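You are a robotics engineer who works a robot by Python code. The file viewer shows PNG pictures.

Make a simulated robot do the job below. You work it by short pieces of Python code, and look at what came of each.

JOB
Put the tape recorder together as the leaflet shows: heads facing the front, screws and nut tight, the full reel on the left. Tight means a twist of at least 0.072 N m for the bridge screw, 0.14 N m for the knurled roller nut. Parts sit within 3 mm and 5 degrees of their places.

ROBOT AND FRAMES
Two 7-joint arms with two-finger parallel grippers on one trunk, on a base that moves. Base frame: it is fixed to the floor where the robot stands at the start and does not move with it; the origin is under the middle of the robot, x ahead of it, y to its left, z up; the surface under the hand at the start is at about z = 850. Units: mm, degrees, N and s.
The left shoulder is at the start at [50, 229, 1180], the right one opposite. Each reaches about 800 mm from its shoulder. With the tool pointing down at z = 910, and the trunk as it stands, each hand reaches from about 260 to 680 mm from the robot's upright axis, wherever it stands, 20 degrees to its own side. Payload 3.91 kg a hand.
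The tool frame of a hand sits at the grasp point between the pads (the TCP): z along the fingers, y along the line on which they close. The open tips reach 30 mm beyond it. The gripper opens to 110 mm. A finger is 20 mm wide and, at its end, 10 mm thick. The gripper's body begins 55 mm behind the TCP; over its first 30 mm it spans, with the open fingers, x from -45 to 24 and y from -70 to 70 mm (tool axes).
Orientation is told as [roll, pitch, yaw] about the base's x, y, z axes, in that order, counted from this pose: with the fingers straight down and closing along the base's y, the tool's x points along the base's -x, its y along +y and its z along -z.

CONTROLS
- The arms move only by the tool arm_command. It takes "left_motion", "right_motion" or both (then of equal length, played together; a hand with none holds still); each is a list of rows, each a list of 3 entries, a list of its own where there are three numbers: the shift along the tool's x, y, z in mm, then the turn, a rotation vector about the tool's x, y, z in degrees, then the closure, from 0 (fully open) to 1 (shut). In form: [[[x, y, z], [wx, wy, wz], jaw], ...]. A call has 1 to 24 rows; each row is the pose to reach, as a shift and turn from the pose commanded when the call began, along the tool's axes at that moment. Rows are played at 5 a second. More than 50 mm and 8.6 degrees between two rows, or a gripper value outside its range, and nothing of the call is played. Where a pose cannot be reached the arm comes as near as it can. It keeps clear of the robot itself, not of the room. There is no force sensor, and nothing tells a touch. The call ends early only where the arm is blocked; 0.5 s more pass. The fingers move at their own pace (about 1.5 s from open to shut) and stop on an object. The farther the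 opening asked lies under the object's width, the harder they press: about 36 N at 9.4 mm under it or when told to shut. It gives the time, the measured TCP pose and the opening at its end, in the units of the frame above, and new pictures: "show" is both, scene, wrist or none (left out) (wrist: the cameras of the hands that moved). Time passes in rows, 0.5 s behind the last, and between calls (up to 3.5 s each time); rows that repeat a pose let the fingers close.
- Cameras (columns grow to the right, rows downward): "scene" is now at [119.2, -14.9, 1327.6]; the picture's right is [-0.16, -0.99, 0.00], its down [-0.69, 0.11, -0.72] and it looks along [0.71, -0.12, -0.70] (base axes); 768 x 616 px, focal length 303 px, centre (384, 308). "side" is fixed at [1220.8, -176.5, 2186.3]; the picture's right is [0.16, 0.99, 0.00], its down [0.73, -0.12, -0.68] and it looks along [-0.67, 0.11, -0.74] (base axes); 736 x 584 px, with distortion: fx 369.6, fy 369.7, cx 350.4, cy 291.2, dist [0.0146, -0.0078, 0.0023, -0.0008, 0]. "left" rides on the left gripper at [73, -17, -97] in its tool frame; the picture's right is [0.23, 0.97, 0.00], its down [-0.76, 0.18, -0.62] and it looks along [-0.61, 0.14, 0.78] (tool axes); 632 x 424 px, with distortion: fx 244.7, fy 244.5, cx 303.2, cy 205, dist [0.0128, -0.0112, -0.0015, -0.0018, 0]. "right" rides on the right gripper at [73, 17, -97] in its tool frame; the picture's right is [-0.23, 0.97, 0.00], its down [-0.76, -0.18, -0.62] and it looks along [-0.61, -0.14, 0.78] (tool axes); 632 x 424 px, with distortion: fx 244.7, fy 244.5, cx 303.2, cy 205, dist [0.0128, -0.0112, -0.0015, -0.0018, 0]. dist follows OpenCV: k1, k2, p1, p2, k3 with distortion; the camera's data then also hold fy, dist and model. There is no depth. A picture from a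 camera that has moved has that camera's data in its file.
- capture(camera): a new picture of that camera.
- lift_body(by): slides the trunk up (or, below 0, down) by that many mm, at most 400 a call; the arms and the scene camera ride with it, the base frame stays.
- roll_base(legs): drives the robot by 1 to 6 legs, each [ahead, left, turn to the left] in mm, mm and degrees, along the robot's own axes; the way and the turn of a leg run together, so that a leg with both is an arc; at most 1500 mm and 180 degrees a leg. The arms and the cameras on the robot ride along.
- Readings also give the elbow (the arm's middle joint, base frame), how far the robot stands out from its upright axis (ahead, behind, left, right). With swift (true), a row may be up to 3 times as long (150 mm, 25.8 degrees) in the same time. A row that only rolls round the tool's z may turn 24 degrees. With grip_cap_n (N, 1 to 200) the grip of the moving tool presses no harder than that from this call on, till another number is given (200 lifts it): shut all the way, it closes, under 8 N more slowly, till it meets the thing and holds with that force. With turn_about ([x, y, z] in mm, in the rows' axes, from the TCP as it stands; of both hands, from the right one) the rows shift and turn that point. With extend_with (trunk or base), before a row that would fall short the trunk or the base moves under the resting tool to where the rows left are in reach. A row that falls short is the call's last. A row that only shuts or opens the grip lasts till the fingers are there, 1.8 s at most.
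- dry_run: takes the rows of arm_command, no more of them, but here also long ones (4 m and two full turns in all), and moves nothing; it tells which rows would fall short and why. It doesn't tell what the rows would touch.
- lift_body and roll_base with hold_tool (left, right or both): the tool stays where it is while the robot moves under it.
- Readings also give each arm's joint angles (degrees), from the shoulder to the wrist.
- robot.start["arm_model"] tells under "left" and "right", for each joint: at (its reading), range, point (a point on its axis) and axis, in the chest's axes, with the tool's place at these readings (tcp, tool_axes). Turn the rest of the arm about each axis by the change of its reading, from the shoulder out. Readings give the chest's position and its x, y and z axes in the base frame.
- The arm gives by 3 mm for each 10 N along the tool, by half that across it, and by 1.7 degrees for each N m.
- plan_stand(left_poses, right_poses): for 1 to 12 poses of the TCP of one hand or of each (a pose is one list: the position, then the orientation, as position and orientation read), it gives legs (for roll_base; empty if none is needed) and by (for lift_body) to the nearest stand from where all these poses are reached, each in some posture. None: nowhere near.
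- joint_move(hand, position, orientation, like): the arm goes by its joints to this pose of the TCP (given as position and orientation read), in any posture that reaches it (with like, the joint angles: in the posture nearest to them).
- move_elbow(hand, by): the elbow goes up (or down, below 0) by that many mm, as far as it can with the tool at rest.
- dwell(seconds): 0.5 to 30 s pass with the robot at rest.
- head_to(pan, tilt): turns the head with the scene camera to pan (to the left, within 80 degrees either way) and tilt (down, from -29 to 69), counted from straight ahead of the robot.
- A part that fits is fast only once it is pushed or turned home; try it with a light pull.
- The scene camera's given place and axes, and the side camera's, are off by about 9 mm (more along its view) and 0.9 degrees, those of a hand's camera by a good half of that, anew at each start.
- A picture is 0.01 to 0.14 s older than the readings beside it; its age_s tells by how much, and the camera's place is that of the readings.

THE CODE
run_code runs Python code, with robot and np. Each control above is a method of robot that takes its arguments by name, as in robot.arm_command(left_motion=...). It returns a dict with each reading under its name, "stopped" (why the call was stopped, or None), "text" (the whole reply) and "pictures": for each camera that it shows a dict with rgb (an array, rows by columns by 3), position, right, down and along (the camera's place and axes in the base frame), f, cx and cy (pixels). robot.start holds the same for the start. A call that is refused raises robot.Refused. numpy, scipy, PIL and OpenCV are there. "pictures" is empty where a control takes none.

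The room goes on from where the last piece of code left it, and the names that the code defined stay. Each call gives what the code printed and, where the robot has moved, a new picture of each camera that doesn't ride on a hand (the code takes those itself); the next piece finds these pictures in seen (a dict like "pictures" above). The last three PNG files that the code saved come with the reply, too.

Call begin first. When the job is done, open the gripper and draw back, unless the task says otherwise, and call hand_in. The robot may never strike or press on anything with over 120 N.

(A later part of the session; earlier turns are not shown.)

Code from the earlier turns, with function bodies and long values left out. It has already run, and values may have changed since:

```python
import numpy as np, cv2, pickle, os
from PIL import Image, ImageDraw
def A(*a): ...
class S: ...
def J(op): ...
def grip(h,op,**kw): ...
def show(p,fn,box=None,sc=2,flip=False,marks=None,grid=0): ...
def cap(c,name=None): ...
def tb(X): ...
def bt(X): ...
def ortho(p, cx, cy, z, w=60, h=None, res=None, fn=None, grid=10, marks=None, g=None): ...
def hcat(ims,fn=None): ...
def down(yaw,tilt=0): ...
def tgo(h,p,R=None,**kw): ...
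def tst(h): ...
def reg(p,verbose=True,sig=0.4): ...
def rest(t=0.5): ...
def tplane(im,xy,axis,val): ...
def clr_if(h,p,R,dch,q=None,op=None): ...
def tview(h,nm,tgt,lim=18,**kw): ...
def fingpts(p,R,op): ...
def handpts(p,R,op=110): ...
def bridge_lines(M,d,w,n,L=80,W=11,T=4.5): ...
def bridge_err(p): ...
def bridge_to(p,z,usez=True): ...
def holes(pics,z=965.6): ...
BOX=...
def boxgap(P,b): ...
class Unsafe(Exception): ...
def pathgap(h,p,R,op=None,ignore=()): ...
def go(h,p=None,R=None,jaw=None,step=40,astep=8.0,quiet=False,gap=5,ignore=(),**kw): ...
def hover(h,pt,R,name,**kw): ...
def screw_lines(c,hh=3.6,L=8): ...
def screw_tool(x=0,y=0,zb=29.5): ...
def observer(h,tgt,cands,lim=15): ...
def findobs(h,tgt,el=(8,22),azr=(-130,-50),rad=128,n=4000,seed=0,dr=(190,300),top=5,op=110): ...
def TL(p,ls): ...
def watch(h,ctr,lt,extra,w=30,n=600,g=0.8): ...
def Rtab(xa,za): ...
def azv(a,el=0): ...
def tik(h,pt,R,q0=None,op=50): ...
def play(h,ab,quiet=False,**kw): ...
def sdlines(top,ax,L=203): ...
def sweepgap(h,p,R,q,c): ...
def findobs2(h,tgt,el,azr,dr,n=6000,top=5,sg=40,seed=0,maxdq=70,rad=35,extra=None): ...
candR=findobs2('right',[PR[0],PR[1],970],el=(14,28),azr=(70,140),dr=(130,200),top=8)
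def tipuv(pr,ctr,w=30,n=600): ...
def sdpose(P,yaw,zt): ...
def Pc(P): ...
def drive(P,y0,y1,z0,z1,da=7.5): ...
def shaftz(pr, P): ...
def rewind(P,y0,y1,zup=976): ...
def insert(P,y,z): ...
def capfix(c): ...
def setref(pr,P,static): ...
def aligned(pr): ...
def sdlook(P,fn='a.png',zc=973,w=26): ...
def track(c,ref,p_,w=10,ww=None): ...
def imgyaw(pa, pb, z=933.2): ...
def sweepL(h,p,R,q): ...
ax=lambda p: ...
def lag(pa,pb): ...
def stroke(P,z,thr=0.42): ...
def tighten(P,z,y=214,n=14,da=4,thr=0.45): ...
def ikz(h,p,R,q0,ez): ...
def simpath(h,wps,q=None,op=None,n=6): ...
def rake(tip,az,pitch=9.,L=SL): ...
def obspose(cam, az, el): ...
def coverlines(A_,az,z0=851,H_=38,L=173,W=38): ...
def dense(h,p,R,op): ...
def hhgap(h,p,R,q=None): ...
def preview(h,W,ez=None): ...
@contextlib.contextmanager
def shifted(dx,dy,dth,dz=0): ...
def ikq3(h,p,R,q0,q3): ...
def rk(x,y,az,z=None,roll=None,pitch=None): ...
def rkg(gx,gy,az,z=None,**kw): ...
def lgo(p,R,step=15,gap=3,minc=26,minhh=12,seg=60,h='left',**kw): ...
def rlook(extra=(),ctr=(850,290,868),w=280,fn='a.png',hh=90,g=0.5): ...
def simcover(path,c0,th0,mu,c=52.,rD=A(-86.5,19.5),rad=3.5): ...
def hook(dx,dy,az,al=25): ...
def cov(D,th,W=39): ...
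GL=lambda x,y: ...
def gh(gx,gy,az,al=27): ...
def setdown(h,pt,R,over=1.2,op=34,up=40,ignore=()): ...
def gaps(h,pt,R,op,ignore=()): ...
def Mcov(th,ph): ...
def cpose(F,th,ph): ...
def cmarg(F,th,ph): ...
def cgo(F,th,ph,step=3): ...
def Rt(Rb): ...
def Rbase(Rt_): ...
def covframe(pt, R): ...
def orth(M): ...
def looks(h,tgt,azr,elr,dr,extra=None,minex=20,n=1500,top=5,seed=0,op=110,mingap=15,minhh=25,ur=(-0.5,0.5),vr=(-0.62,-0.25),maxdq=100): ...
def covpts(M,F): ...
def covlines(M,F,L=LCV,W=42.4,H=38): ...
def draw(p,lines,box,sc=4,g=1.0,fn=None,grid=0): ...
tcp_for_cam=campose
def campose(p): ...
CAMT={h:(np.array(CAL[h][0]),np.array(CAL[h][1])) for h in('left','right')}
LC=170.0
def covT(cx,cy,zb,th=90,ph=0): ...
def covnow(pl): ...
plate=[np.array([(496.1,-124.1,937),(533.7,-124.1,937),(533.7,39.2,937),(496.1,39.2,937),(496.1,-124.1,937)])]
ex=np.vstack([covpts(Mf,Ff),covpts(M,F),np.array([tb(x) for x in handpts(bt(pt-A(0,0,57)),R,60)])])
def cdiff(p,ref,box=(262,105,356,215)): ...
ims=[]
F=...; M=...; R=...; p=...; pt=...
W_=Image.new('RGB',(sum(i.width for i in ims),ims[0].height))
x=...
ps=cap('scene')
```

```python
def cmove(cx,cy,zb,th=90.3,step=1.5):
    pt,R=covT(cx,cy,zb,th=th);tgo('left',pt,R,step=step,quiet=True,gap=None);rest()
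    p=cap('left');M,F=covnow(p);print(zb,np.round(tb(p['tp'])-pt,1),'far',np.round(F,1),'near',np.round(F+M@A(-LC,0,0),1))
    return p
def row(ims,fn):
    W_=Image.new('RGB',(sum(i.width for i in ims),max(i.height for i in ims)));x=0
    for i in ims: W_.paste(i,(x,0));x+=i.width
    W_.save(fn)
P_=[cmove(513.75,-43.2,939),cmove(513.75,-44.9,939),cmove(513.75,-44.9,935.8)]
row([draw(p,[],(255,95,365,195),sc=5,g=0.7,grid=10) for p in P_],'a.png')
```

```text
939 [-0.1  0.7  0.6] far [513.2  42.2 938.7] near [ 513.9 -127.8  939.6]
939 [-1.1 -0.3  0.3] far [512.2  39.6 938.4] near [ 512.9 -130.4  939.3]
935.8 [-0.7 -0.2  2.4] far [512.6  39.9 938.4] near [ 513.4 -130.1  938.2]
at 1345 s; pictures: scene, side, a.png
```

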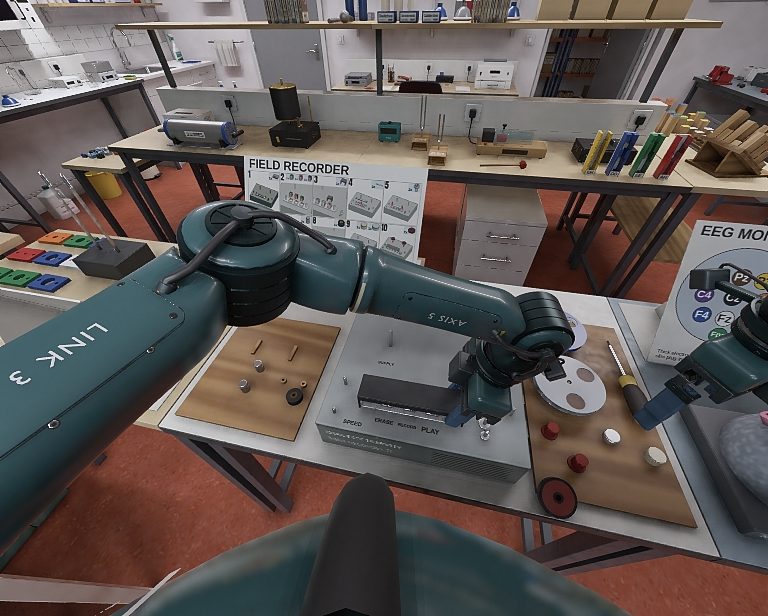

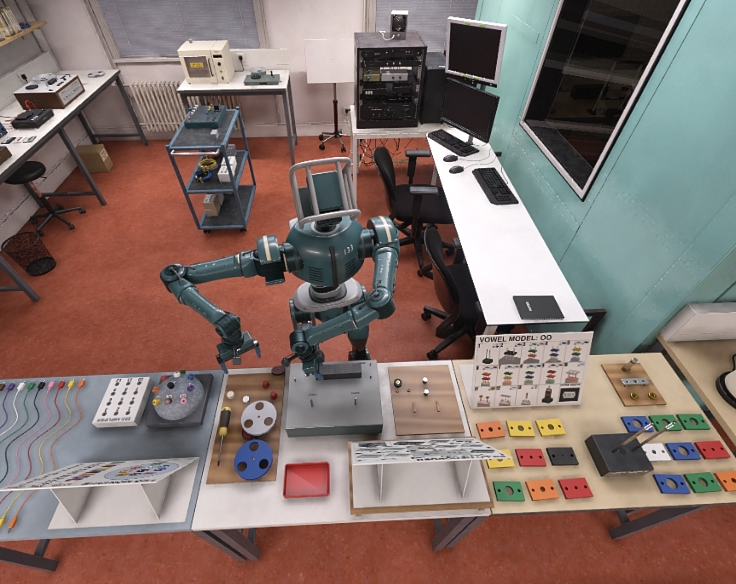

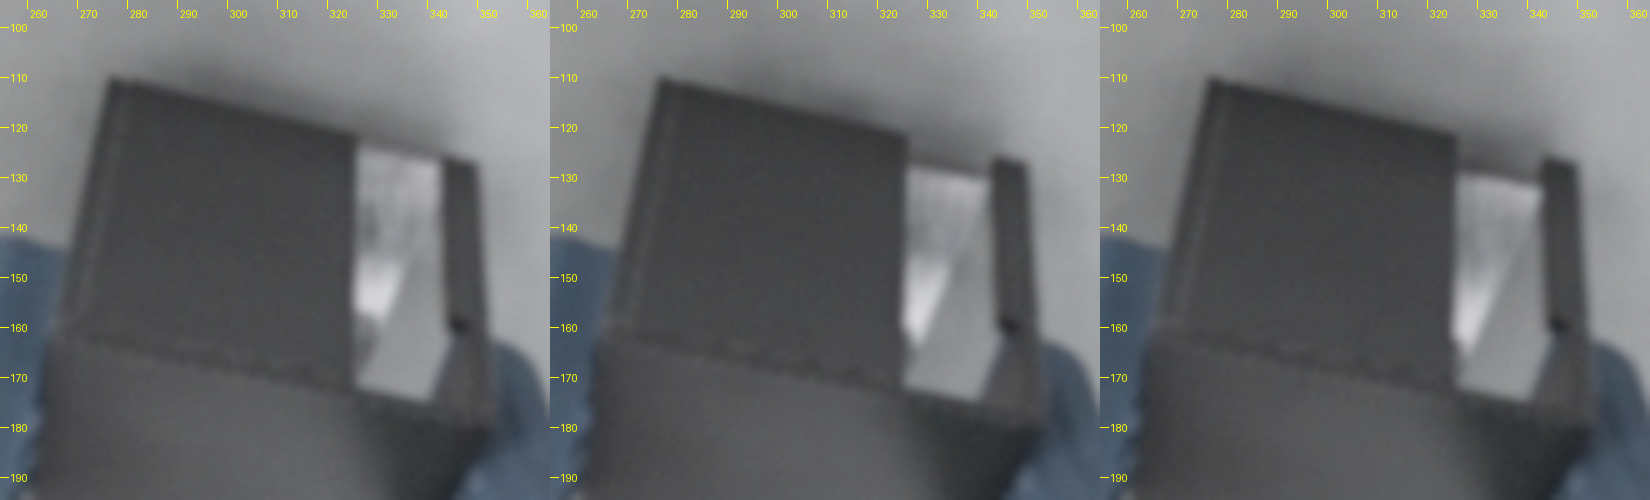

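```python
p=P_[-1]
ortho(p,515,-115,937.5,w=60,res=0.06,fn='a.png',g=0.7)
ortho(S.pics['cvp1'],515,-115,937,w=60,res=0.06,fn='b.png',g=0.7)
print(candR[1] if len(str(candR[1]))<900 else type(candR[1]))
Mx,Fx=covnow(p)
cands=looks('right',A(515,-128,936),(-115,-65),(6,18),(120,220),extra=covpts(Mx,Fx),n=1500,minex=25,ur=(-0.8,0.8),maxdq=110,mingap=12)
```

```text
(array([ 464.84, -300.62,  980.83]), array([[ 0.86,  0.16, -0.48],
       [ 0.38, -0.83,  0.42],
       [-0.33, -0.54, -0.77]]), array([ 60.13,  57.18, -77.1 ,  95.32, -69.88,  92.45,  11.04]))
at 1345 s; pictures: a.png, b.png
```

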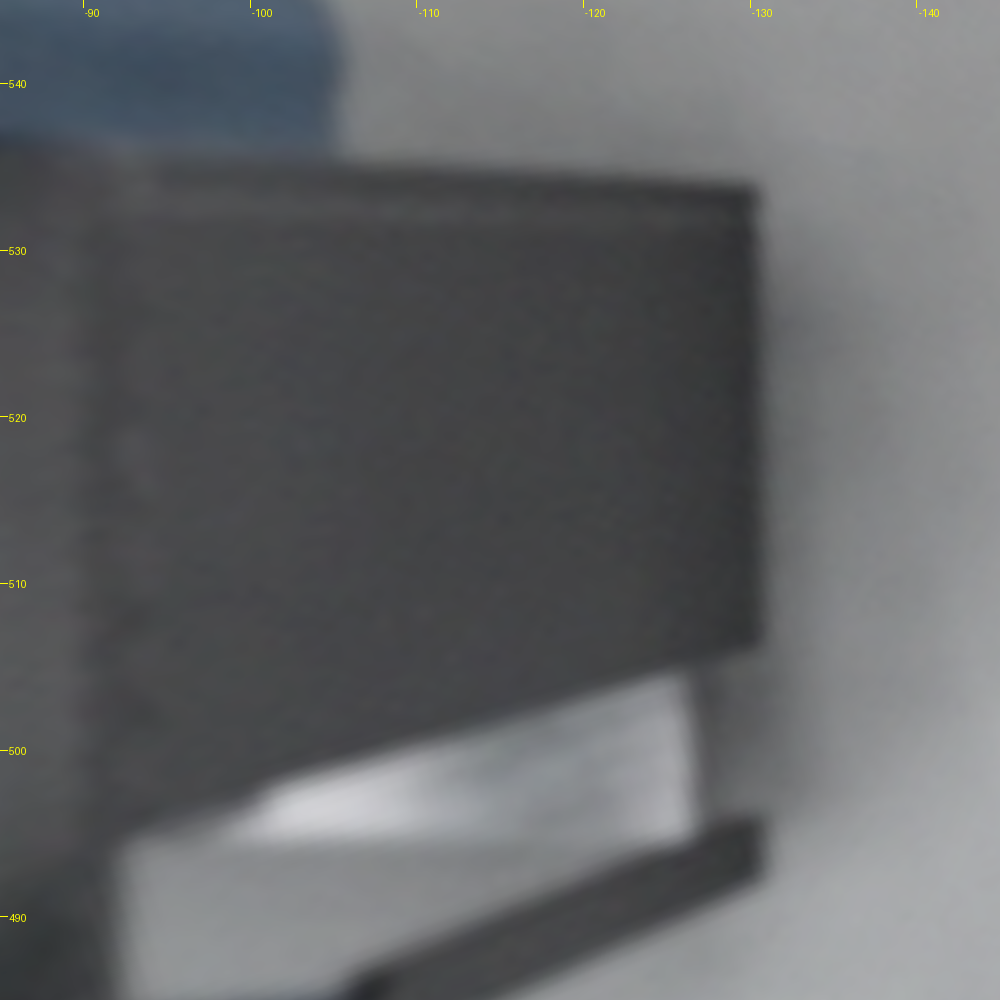

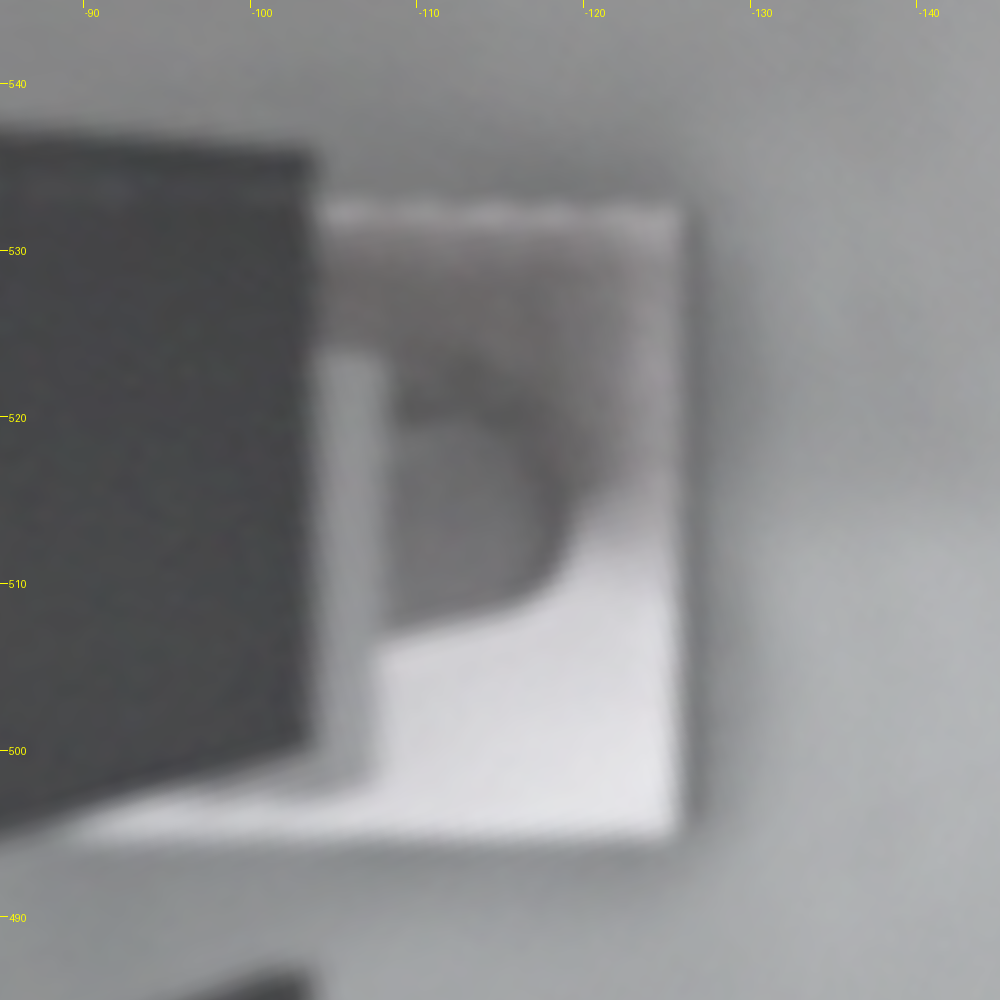

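```python
P_=[cmove(513.75,-44.9,939),cmove(514.75,-44.2,939,th=90.2)]
ortho(P_[-1],515,-115,938.5,w=60,res=0.06,fn='b.png',g=0.7)
P_.append(cmove(514.75,-44.2,935.8,th=90.2))
row([draw(p,[],(255,95,365,195),sc=5,g=0.7,grid=10) for p in P_],'a.png')
```

```text
939 [-0.5  0.1  0.9] far [512.7  40.  939. ] near [ 513.5 -130.   939.9]
939 [-0.7  0.6  0.8] far [513.5  41.1 938.9] near [ 514.3 -128.9  939.9]
935.8 [-0.4  0.1  2.1] far [513.8  41.  938.2] near [ 514.6 -129.   937.9]
at 1348 s; pictures: scene, side, b.png, a.png
```

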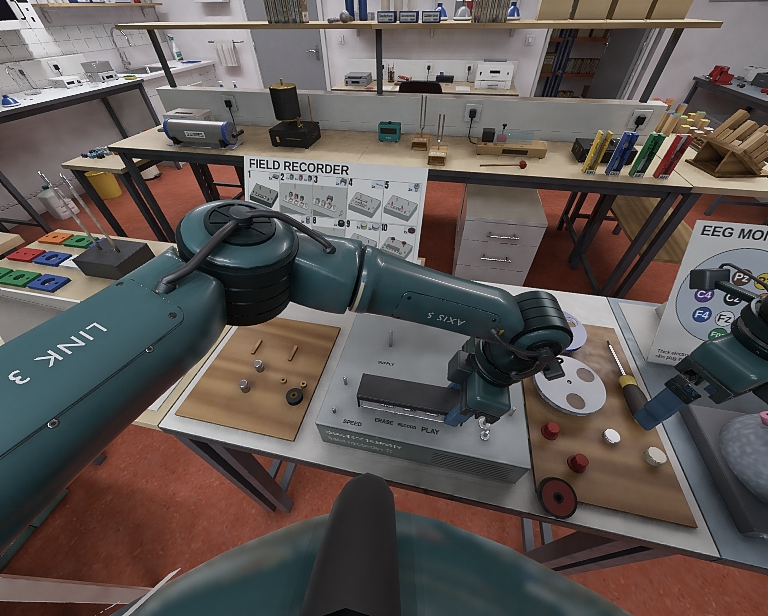

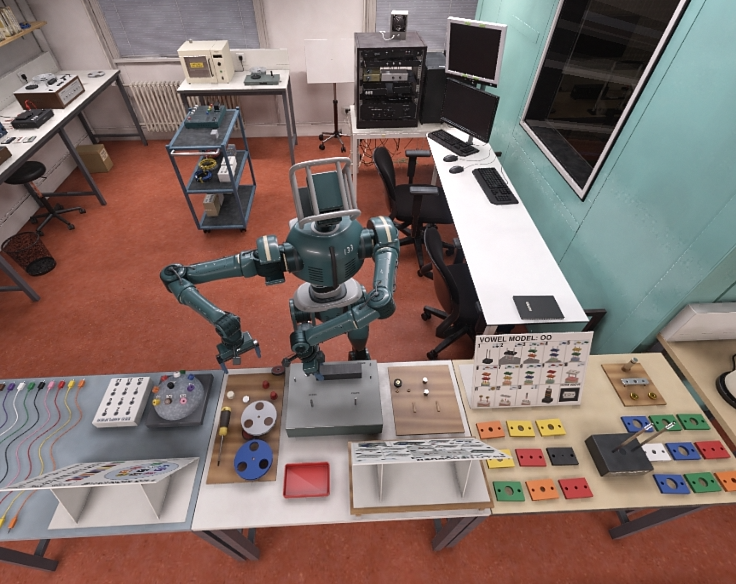

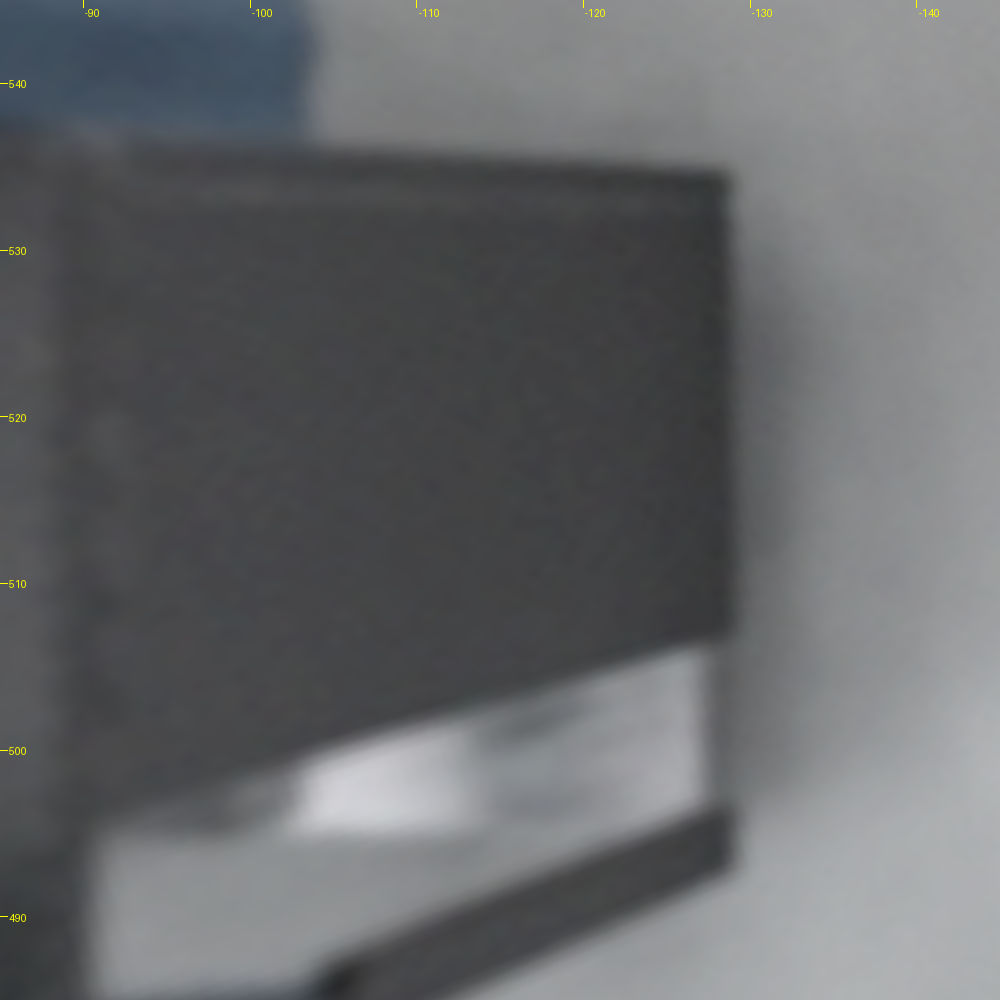

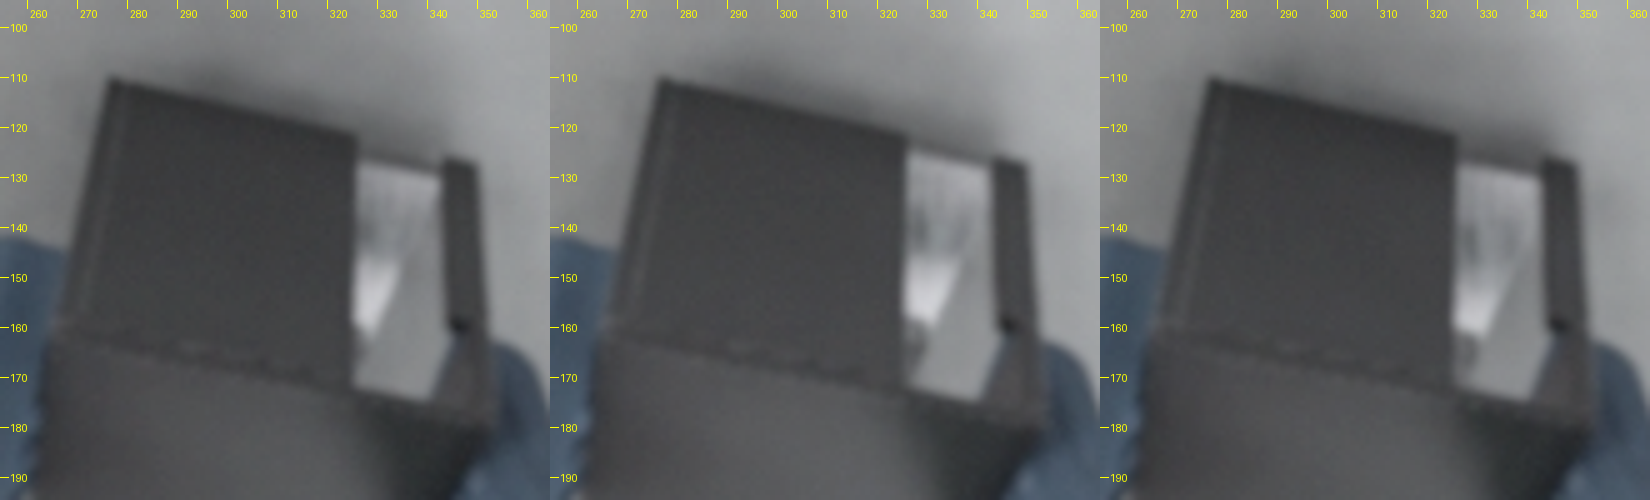

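```python
P_=[cmove(514.75,-44.2,939,th=90.2),cmove(516.3,-44.3,939,th=89.9)]
P_.append(cmove(516.3,-44.3,935.8,th=89.9))
row([draw(p,[],(255,95,365,195),sc=5,g=0.7,grid=10) for p in P_],'a.png')
for k in range(len(candR)):
    p_,R_,q_=candR[k][:3]
    for sh in [(0,0,0),(0,-30,0),(0,-50,-5)]:
        pp=p_+bt(A(*sh))-bt(A(0,0,0));print(k,sh,np.round(tb(pp+R_@CAMT['right'][0])),round(hhgap('right',pp,R_,q_)),gaps('right',tb(pp),R_,110))
```

```text
939 [ 0.5  1.  -0.2] far [514.7  41.6 938. ] near [ 515.3 -128.4  938.9]
939 [ 0.8 -0.3  0.8] far [517.4  40.1 938.8] near [ 516.7 -129.8  939.9]
935.8 [0.1 0.1 1. ] far [516.8  40.4 935.7] near [ 516.  -129.6  936.9]
0 (0, 0, 0) [ 520. -272. 1014.] -21 {'deck': 12.5}
0 (0, -30, 0) [ 520. -302. 1014.] 1 {}
0 (0, -50, -5) [ 520. -322. 1009.] 6 {'deck': 22.4}
1 (0, 0, 0) [ 610. -255. 1024.] -20 {'capst': 23.8}
1 (0, -30, 0) [ 610. -285. 1024.] 3 {}
1 (0, -50, -5) [ 610. -305. 1019.] 1 {}
2 (0, 0, 0) [ 511. -272. 1051.] -16 {'deck': 25.0, 'capst': 22.2}
2 (0, -30, 0) [ 511. -302. 1051.] 1 {'deck': 25.0, 'capst': 23.5}
2 (0, -50, -5) [ 511. -322. 1046.] 6 {'deck': 20.0}
3 (0, 0, 0) [ 506. -276. 1039.] -17 {'capst': 22.9}
3 (0, -30, 0) [ 506. -306. 1039.] -2 {'capst': 20.4}
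3 (0, -50, -5) [ 506. -326. 1034.] 3 {'deck': 21.7}
4 (0, 0, 0) [ 493. -274. 1034.] 6 {'deck': 9.4, 'capst': 24.0}
4 (0, -30, 0) [ 493. -304. 1034.] 13 {'boardR': 24.0, 'deck': 14.5, 'capst': 22.5}
4 (0, -50, -5) [ 493. -324. 1029.] 23 {'boardR': 19.0, 'deck': 10.6}
5 (0, 0, 0) [ 524. -292. 1020.] -17 {}
5 (0, -30, 0) [ 524. -322. 1020.] 5 {}
5 (0, -50, -5) [ 524. -342. 1015.] 1 {}
6 (0, 0, 0) [ 614. -268. 1034.] -9 {}
6 (0, -30, 0) [ 614. -298. 1034.] 7 {}
6 (0, -50, -5) [ 614. -318. 1029.] 7 {}
7 (0, 0, 0) [ 493. -276. 1029.] -9 {'deck': 8.5, 'capst': 14.7}
7 (0, -30, 0) [ 493. -306. 1029.] 4 {'deck': 13.1, 'capst': 8.5}
7 (0, -50, -5) [ 493. -326. 1024.] 13 {'deck': 8.1, 'capst': 16.8}
at 1352 s; pictures: scene, side, a.png
```

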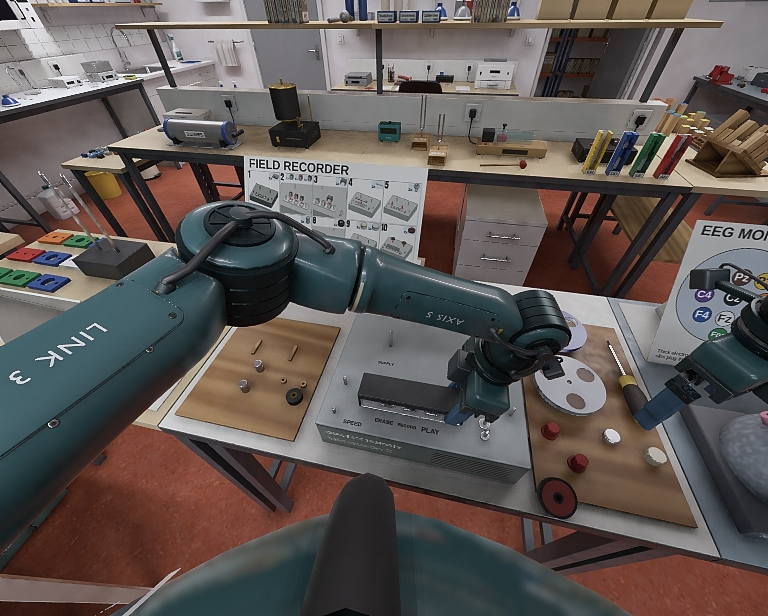

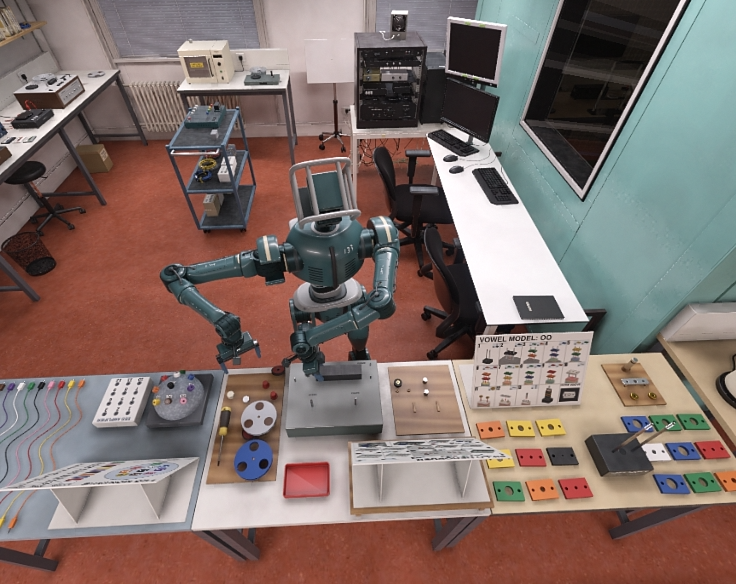

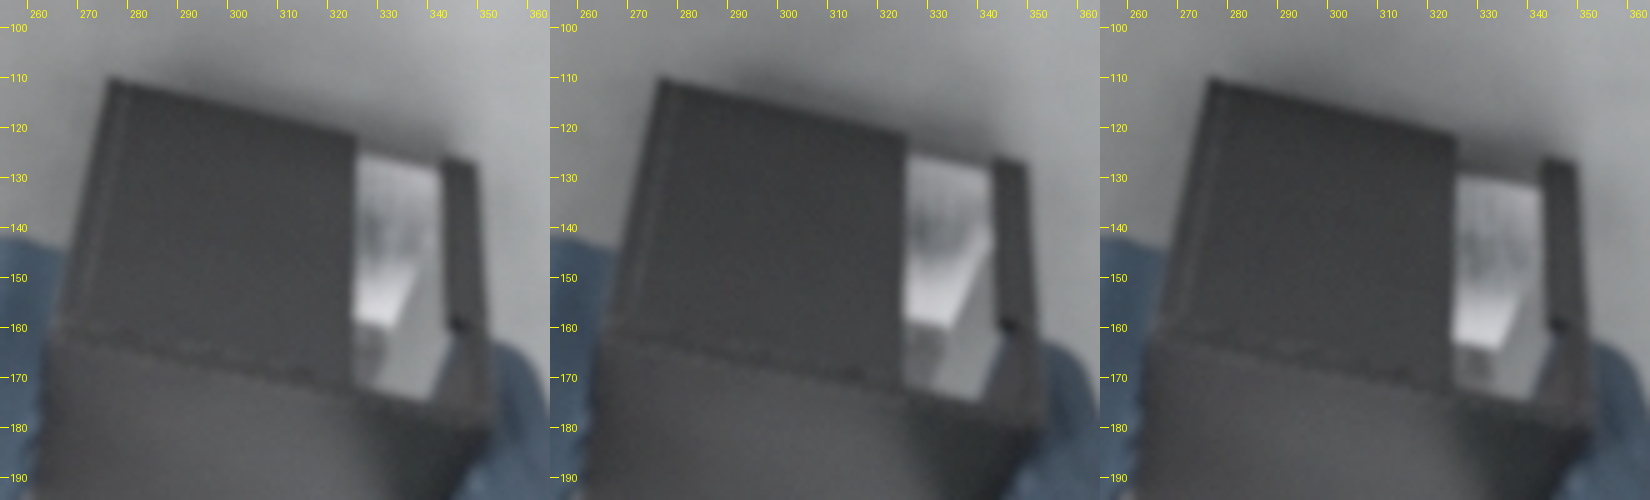

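```python
P_=[cmove(516.3,-44.3,933.5,th=89.9),cmove(516.3,-44.3,931.3,th=89.9)]
row([draw(p,[],(255,95,365,195),sc=5,g=0.7,grid=10) for p in P_],'a.png')
ps=cap('scene');draw(ps,[],(330,340,500,450),sc=7,g=0.7,fn='c.png')
```

```text
933.5 [-0.4  1.   0.8] far [516.4  41.7 934.4] near [ 515.7 -128.3  934.3]
931.3 [-0.6  1.   2.7] far [516.3  41.7 934.1] near [ 515.5 -128.3  934. ]
at 1354 s; pictures: scene, side, a.png, c.png
```

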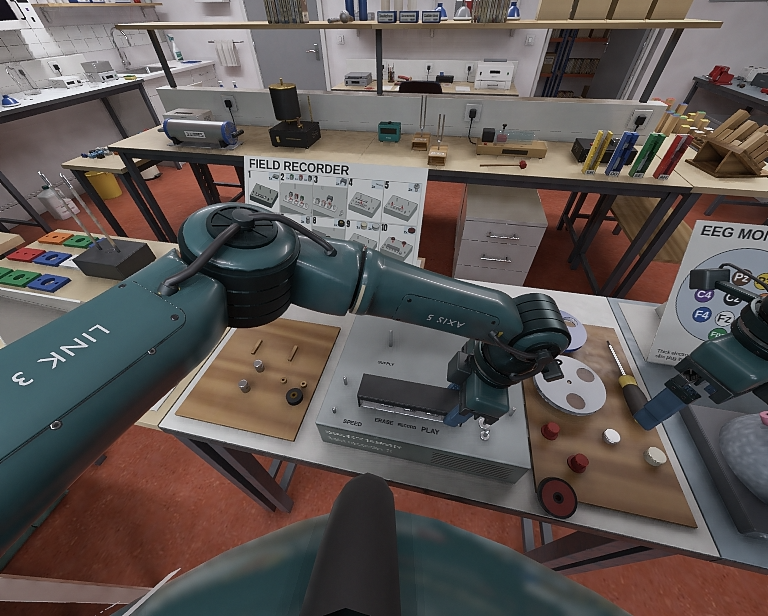

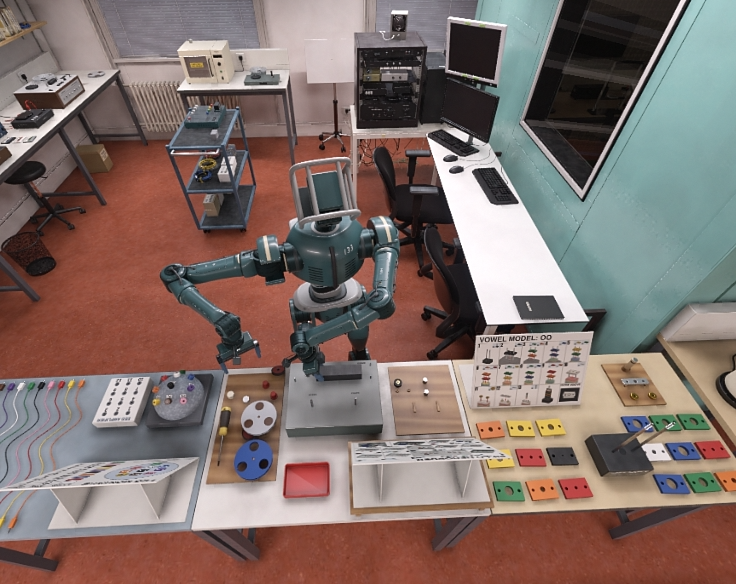

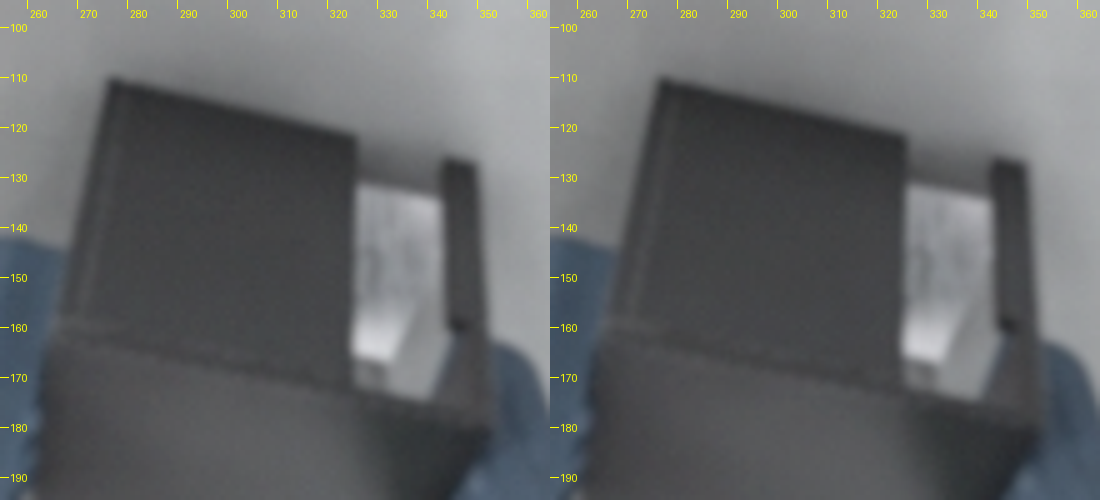

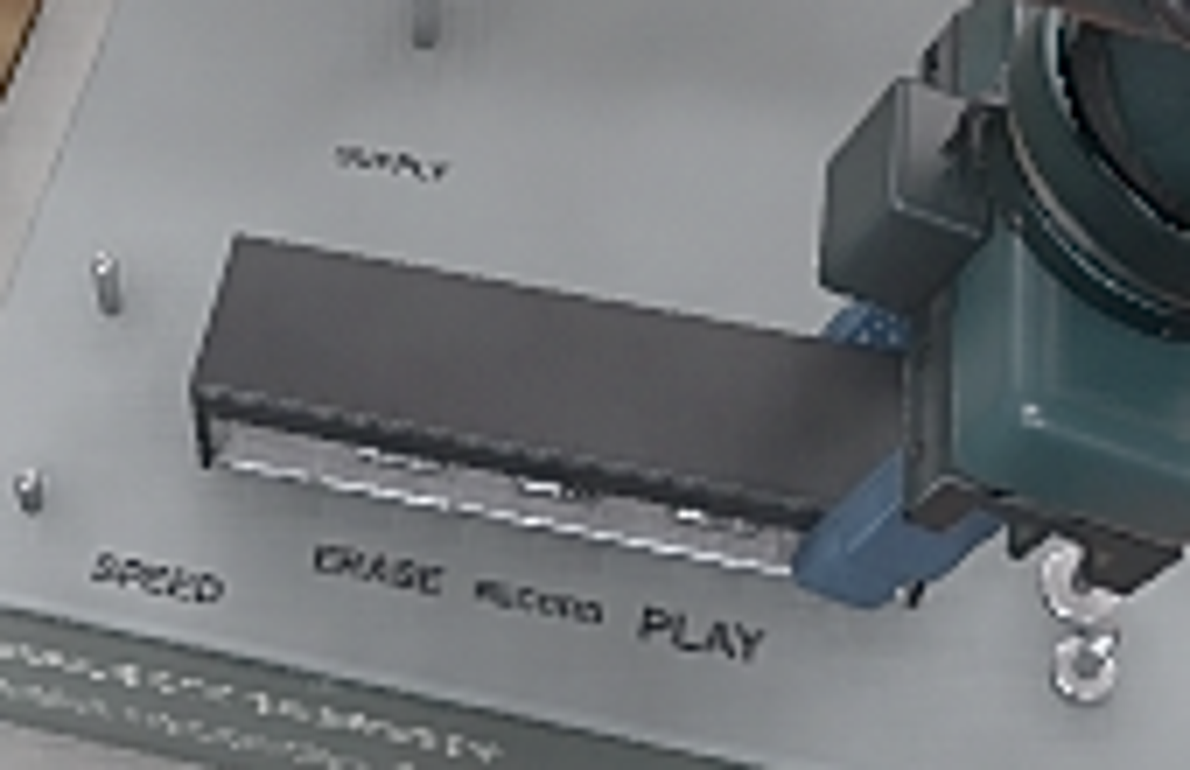

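```python
P_=[cmove(515.6,-44.3,933.3,th=90.2),cmove(515.6,-44.3,928.3,th=90.2),cmove(515.6,-44.3,933.3,th=90.2),cmove(515.6,-44.3,935.3,th=90.2),cmove(515.6,-44.3,932.3,th=90.2)]
row([draw(p,[],(255,95,365,195),sc=3,g=0.7,grid=10) for p in P_],'a.png')
```

```text
933.3 [-0.1  1.   1. ] far [516.5  41.7 934.3] near [ 515.7 -128.3  934.3]
928.3 [-0.1  0.9  6.2] far [516.4  41.7 934.6] near [ 515.6 -128.3  934.5]
933.3 [-0.   1.3  1.4] far [516.6  41.9 934.5] near [ 515.7 -128.1  934.7]
935.3 [ 0.   1.5 -0.6] far [516.5  42.1 934.4] near [ 515.8 -127.9  934.7]
932.3 [0.7 1.1 2.6] far [515.8  41.7 934.7] near [ 516.6 -128.3  934.9]
at 1361 s; pictures: scene, side, a.png
```

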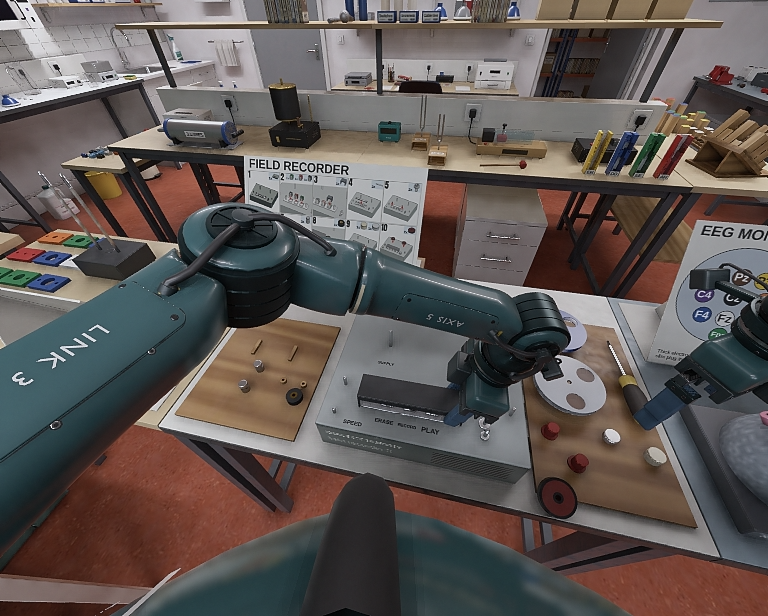

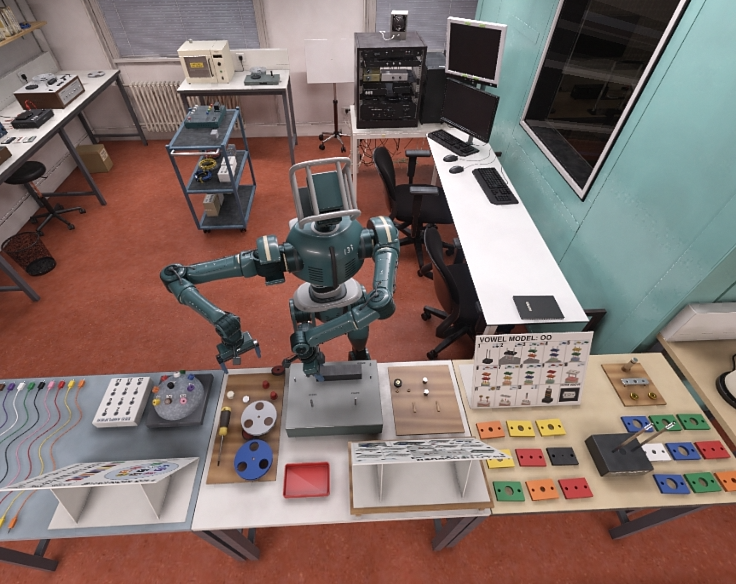

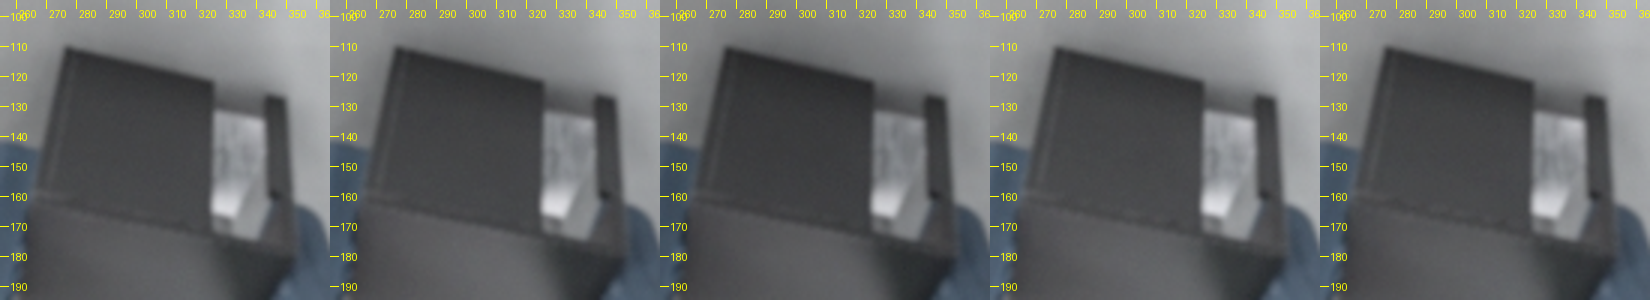

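```python
cmove(515.6,-44.0,933.5,th=90.2)
grip('left',60);rest();p=cap('left')
pt=tb(S.cp['left']);R=S.cR['left'].copy()
tgo('left',pt+A(0,0,25),R,step=5,quiet=True,gap=None)
BOX['bridge']=(493,537,-128,43,972.5)
tgo('left',pt+A(0,0,75),R,step=12,quiet=True,gap=None);rest();p2=cap('left','cov_done')
draw(p,[],(230,80,390,260),sc=5,g=0.7,fn='a.png');show(p2,'b.png',sc=2)
```

```text
933.5 [0.8 0.8 1.4] far [516.   41.7 934.8] near [ 516.6 -128.3  934.9]
left p [ 497.8 -179.1  980.3] o [  0.1 -16.   83. ] op 59.8 q [  88  -18 -110   74  -89   86  -10] cmd-p [-0.45 -0.61 -1.9 ]
at 1366 s; pictures: scene, side, a.png, b.png
```

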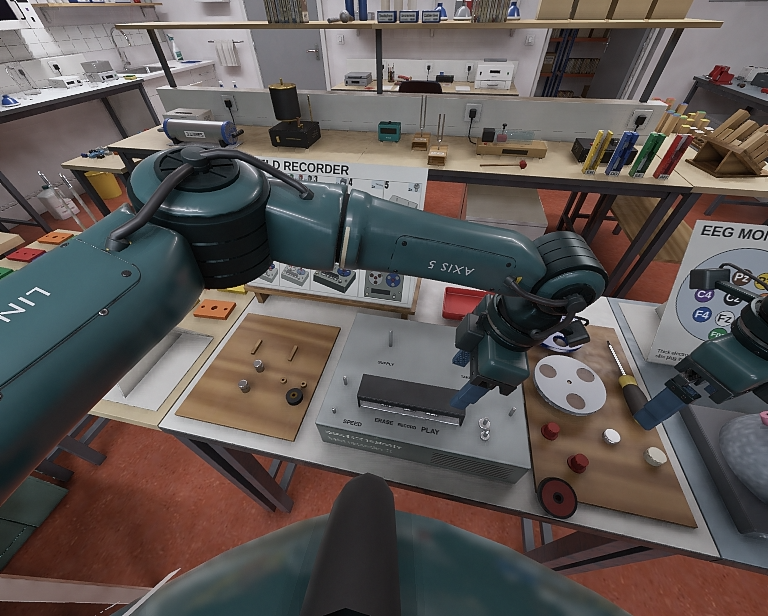

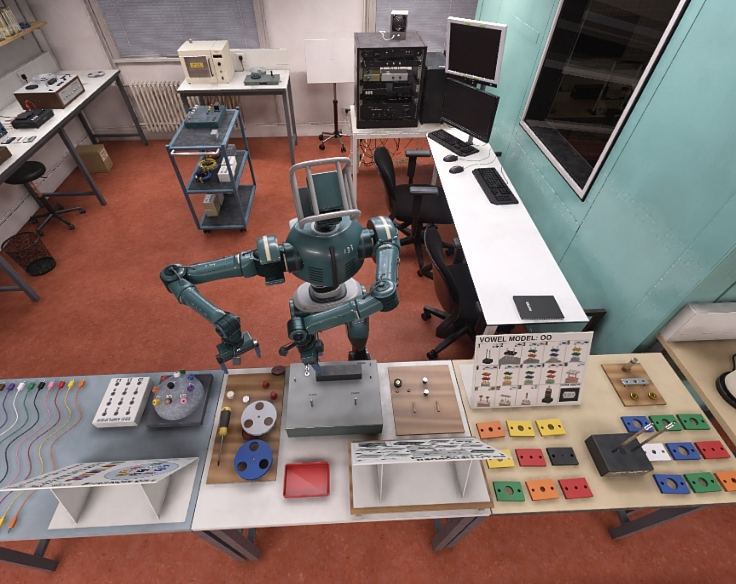

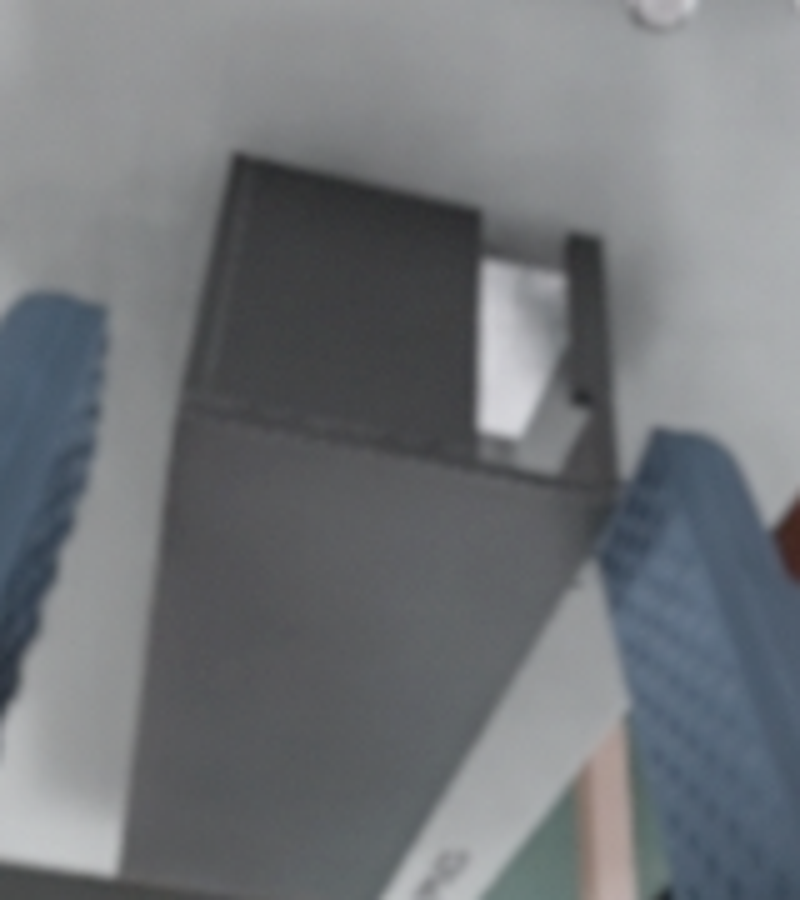

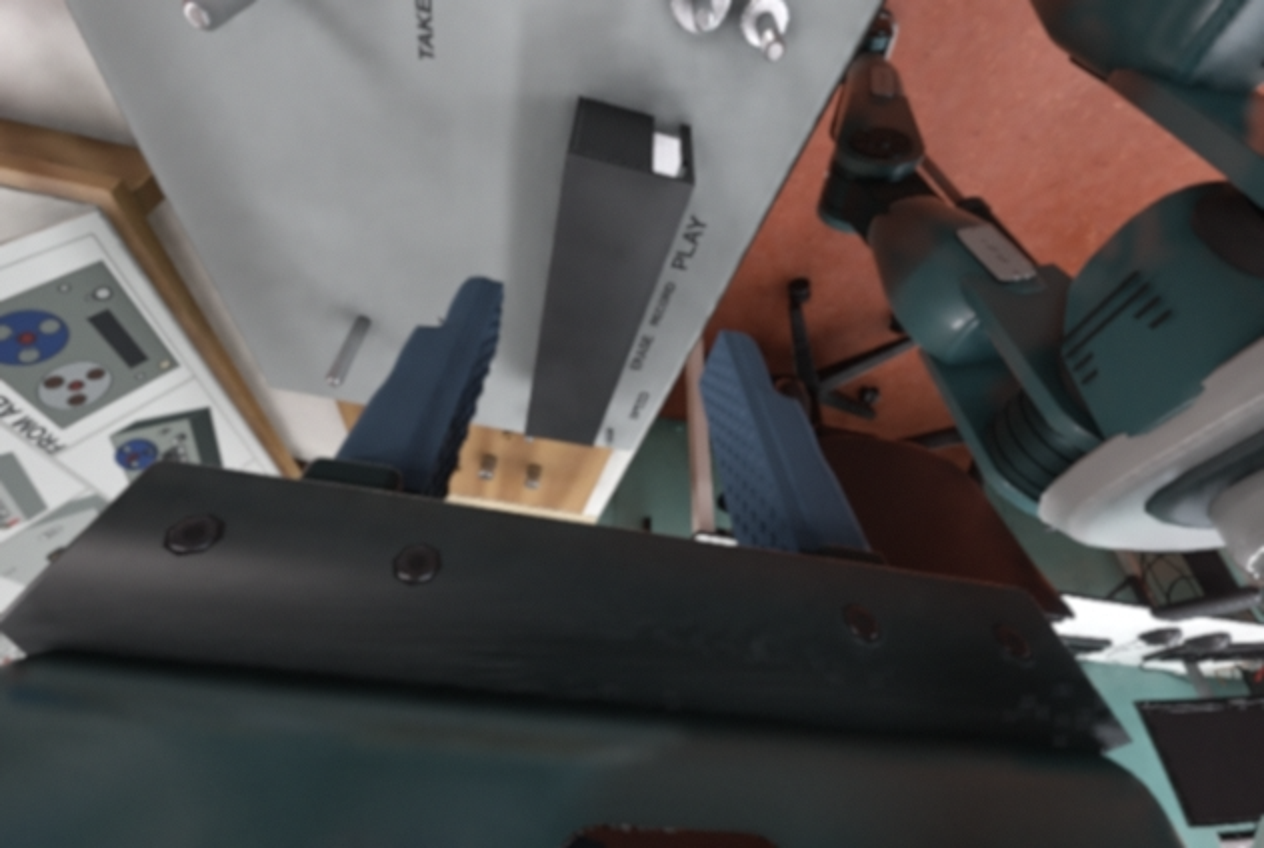

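```python
lgo(bt(A(515,0,1080)),down(60,10),step=25)
lgo(bt(A(540,200,1060)),down(0,0),step=25)
lgo(bt(A(545,290,990)),down(0,0),step=25,jaw=J(34));rest();cap('left','gd0')
RR=down(-180,-14)
lgo(bt(A(480,-200,1060)),RR,step=25,h='right')
for i,cam in enumerate([(520,-190,1115),(515,-128,1125),(515,-42,1125),(520,60,1125)]):
    pt=tcp_for_cam('right',cam,RR);lgo(bt(pt),RR,step=20,h='right');rest();p=cap('right',f'pm{i}');print(reg(p))
M0,F0c=Mcov(90,0),A(514.9,-42.45+85,933.2)
ortho(S.pics['pm1'],515,-130,971.2,w=80,res=0.1,fn='a.png',marks=[covlines(M0,F0c,L=170)[1]],g=0.7)
ortho(S.pics['pm3'],515,45,971.2,w=80,res=0.1,fn='b.png',marks=[covlines(M0,F0c,L=170)[1]],g=0.7)
show(S.pics['pm2'],'c.png',sc=2)
```

```text
Traceback (most recent call last):
  File "code227", line 5, in <module>
    lgo(bt(A(480,-200,1060)),RR,step=25,h='right')
    ~~~^^^^^^^^^^^^^^^^^^^^^^^^^^^^^^^^^^^^^^^^^^^
  File "code166", line 11, in lgo
    if e>1 or c[0]<15 or hh<minhh: raise Unsafe(f'{tb(pi)} e {e:.1f} clr {c} hh {hh}')
                                   ^^^^^^^^^^^^^^^^^^^^^^^^^^^^^^^^^^^^^^^^^^^^^^^^^^^
Unsafe: [ 490. -245. 1065.] e 1.8 clr (99, 99) hh 390
at 1378 s; pictures: scene, side
```

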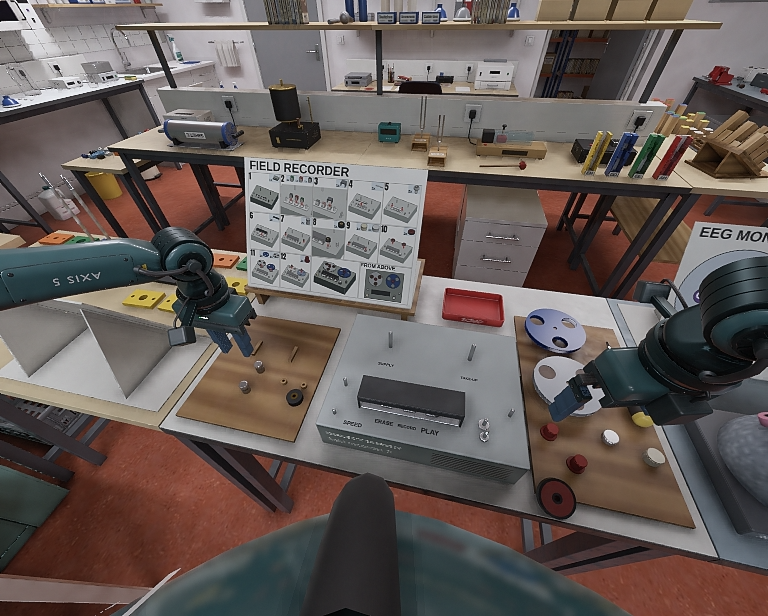

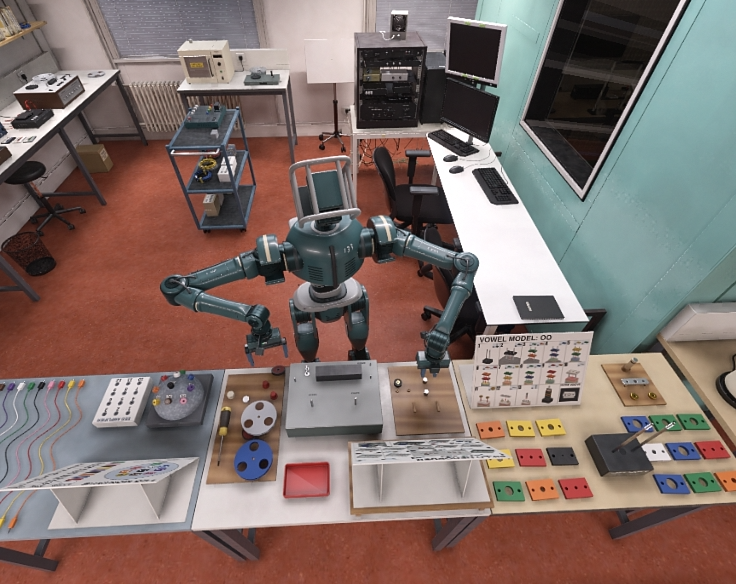

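```python
tst('right')
lgo(bt(A(530,-200,1070)),down(-180,-5),step=25,h='right')
for i,(cam,tl_) in enumerate([((540,-190,1115),-8),((520,-128,1125),-12),((515,-42,1125),-14),((520,60,1125),-14)]):
    RR=down(-180,tl_);pt=tcp_for_cam('right',cam,RR);lgo(bt(pt),RR,step=20,h='right');rest();p=cap('right',f'pm{i}');print(reg(p))
M0,F0c=Mcov(90,0),A(514.9,-42.45+85,933.2)
ortho(S.pics['pm1'],515,-130,971.2,w=80,res=0.1,fn='a.png',marks=[covlines(M0,F0c,L=170)[1]],g=0.7)
ortho(S.pics['pm3'],515,45,971.2,w=80,res=0.1,fn='b.png',marks=[covlines(M0,F0c,L=170)[1]],g=0.7)
show(S.pics['pm2'],'c.png',sc=2)
```

```text
right table p [ 499.66 -289.86 1070.9 ] aim [ 500. -290. 1070.] yaw -164.8 rp [0.8 7.3] op 109.9 q [  91   82  -98  141 -101   83   58] elb [ 369. -574. 1283.]
reg ['SPEED'] shift [ 0.32  0.08 -0.02] px 0.02
[ 0.33  0.04 -0.02 -0.   -0.   -0.01]
reg ['RECORD', 'PLAY', 'SPEED'] shift [ 0.26  0.53 -0.34] px 0.09
[ 0.33  0.5  -0.34 -0.   -0.    0.02]
reg ['ERASE', 'RECORD', 'PLAY', 'SPEED'] shift [0.56 0.24 0.03] px 0.06
[ 0.58  0.17  0.03 -0.   -0.01 -0.01]
reg ['RECORD', 'PLAY', 'SPEED'] shift [-0.2   0.1  -0.11] px 0.03
[-0.19  0.13 -0.11  0.01  0.    0.  ]
at 1390 s; pictures: scene, side, a.png, b.png, c.png
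```

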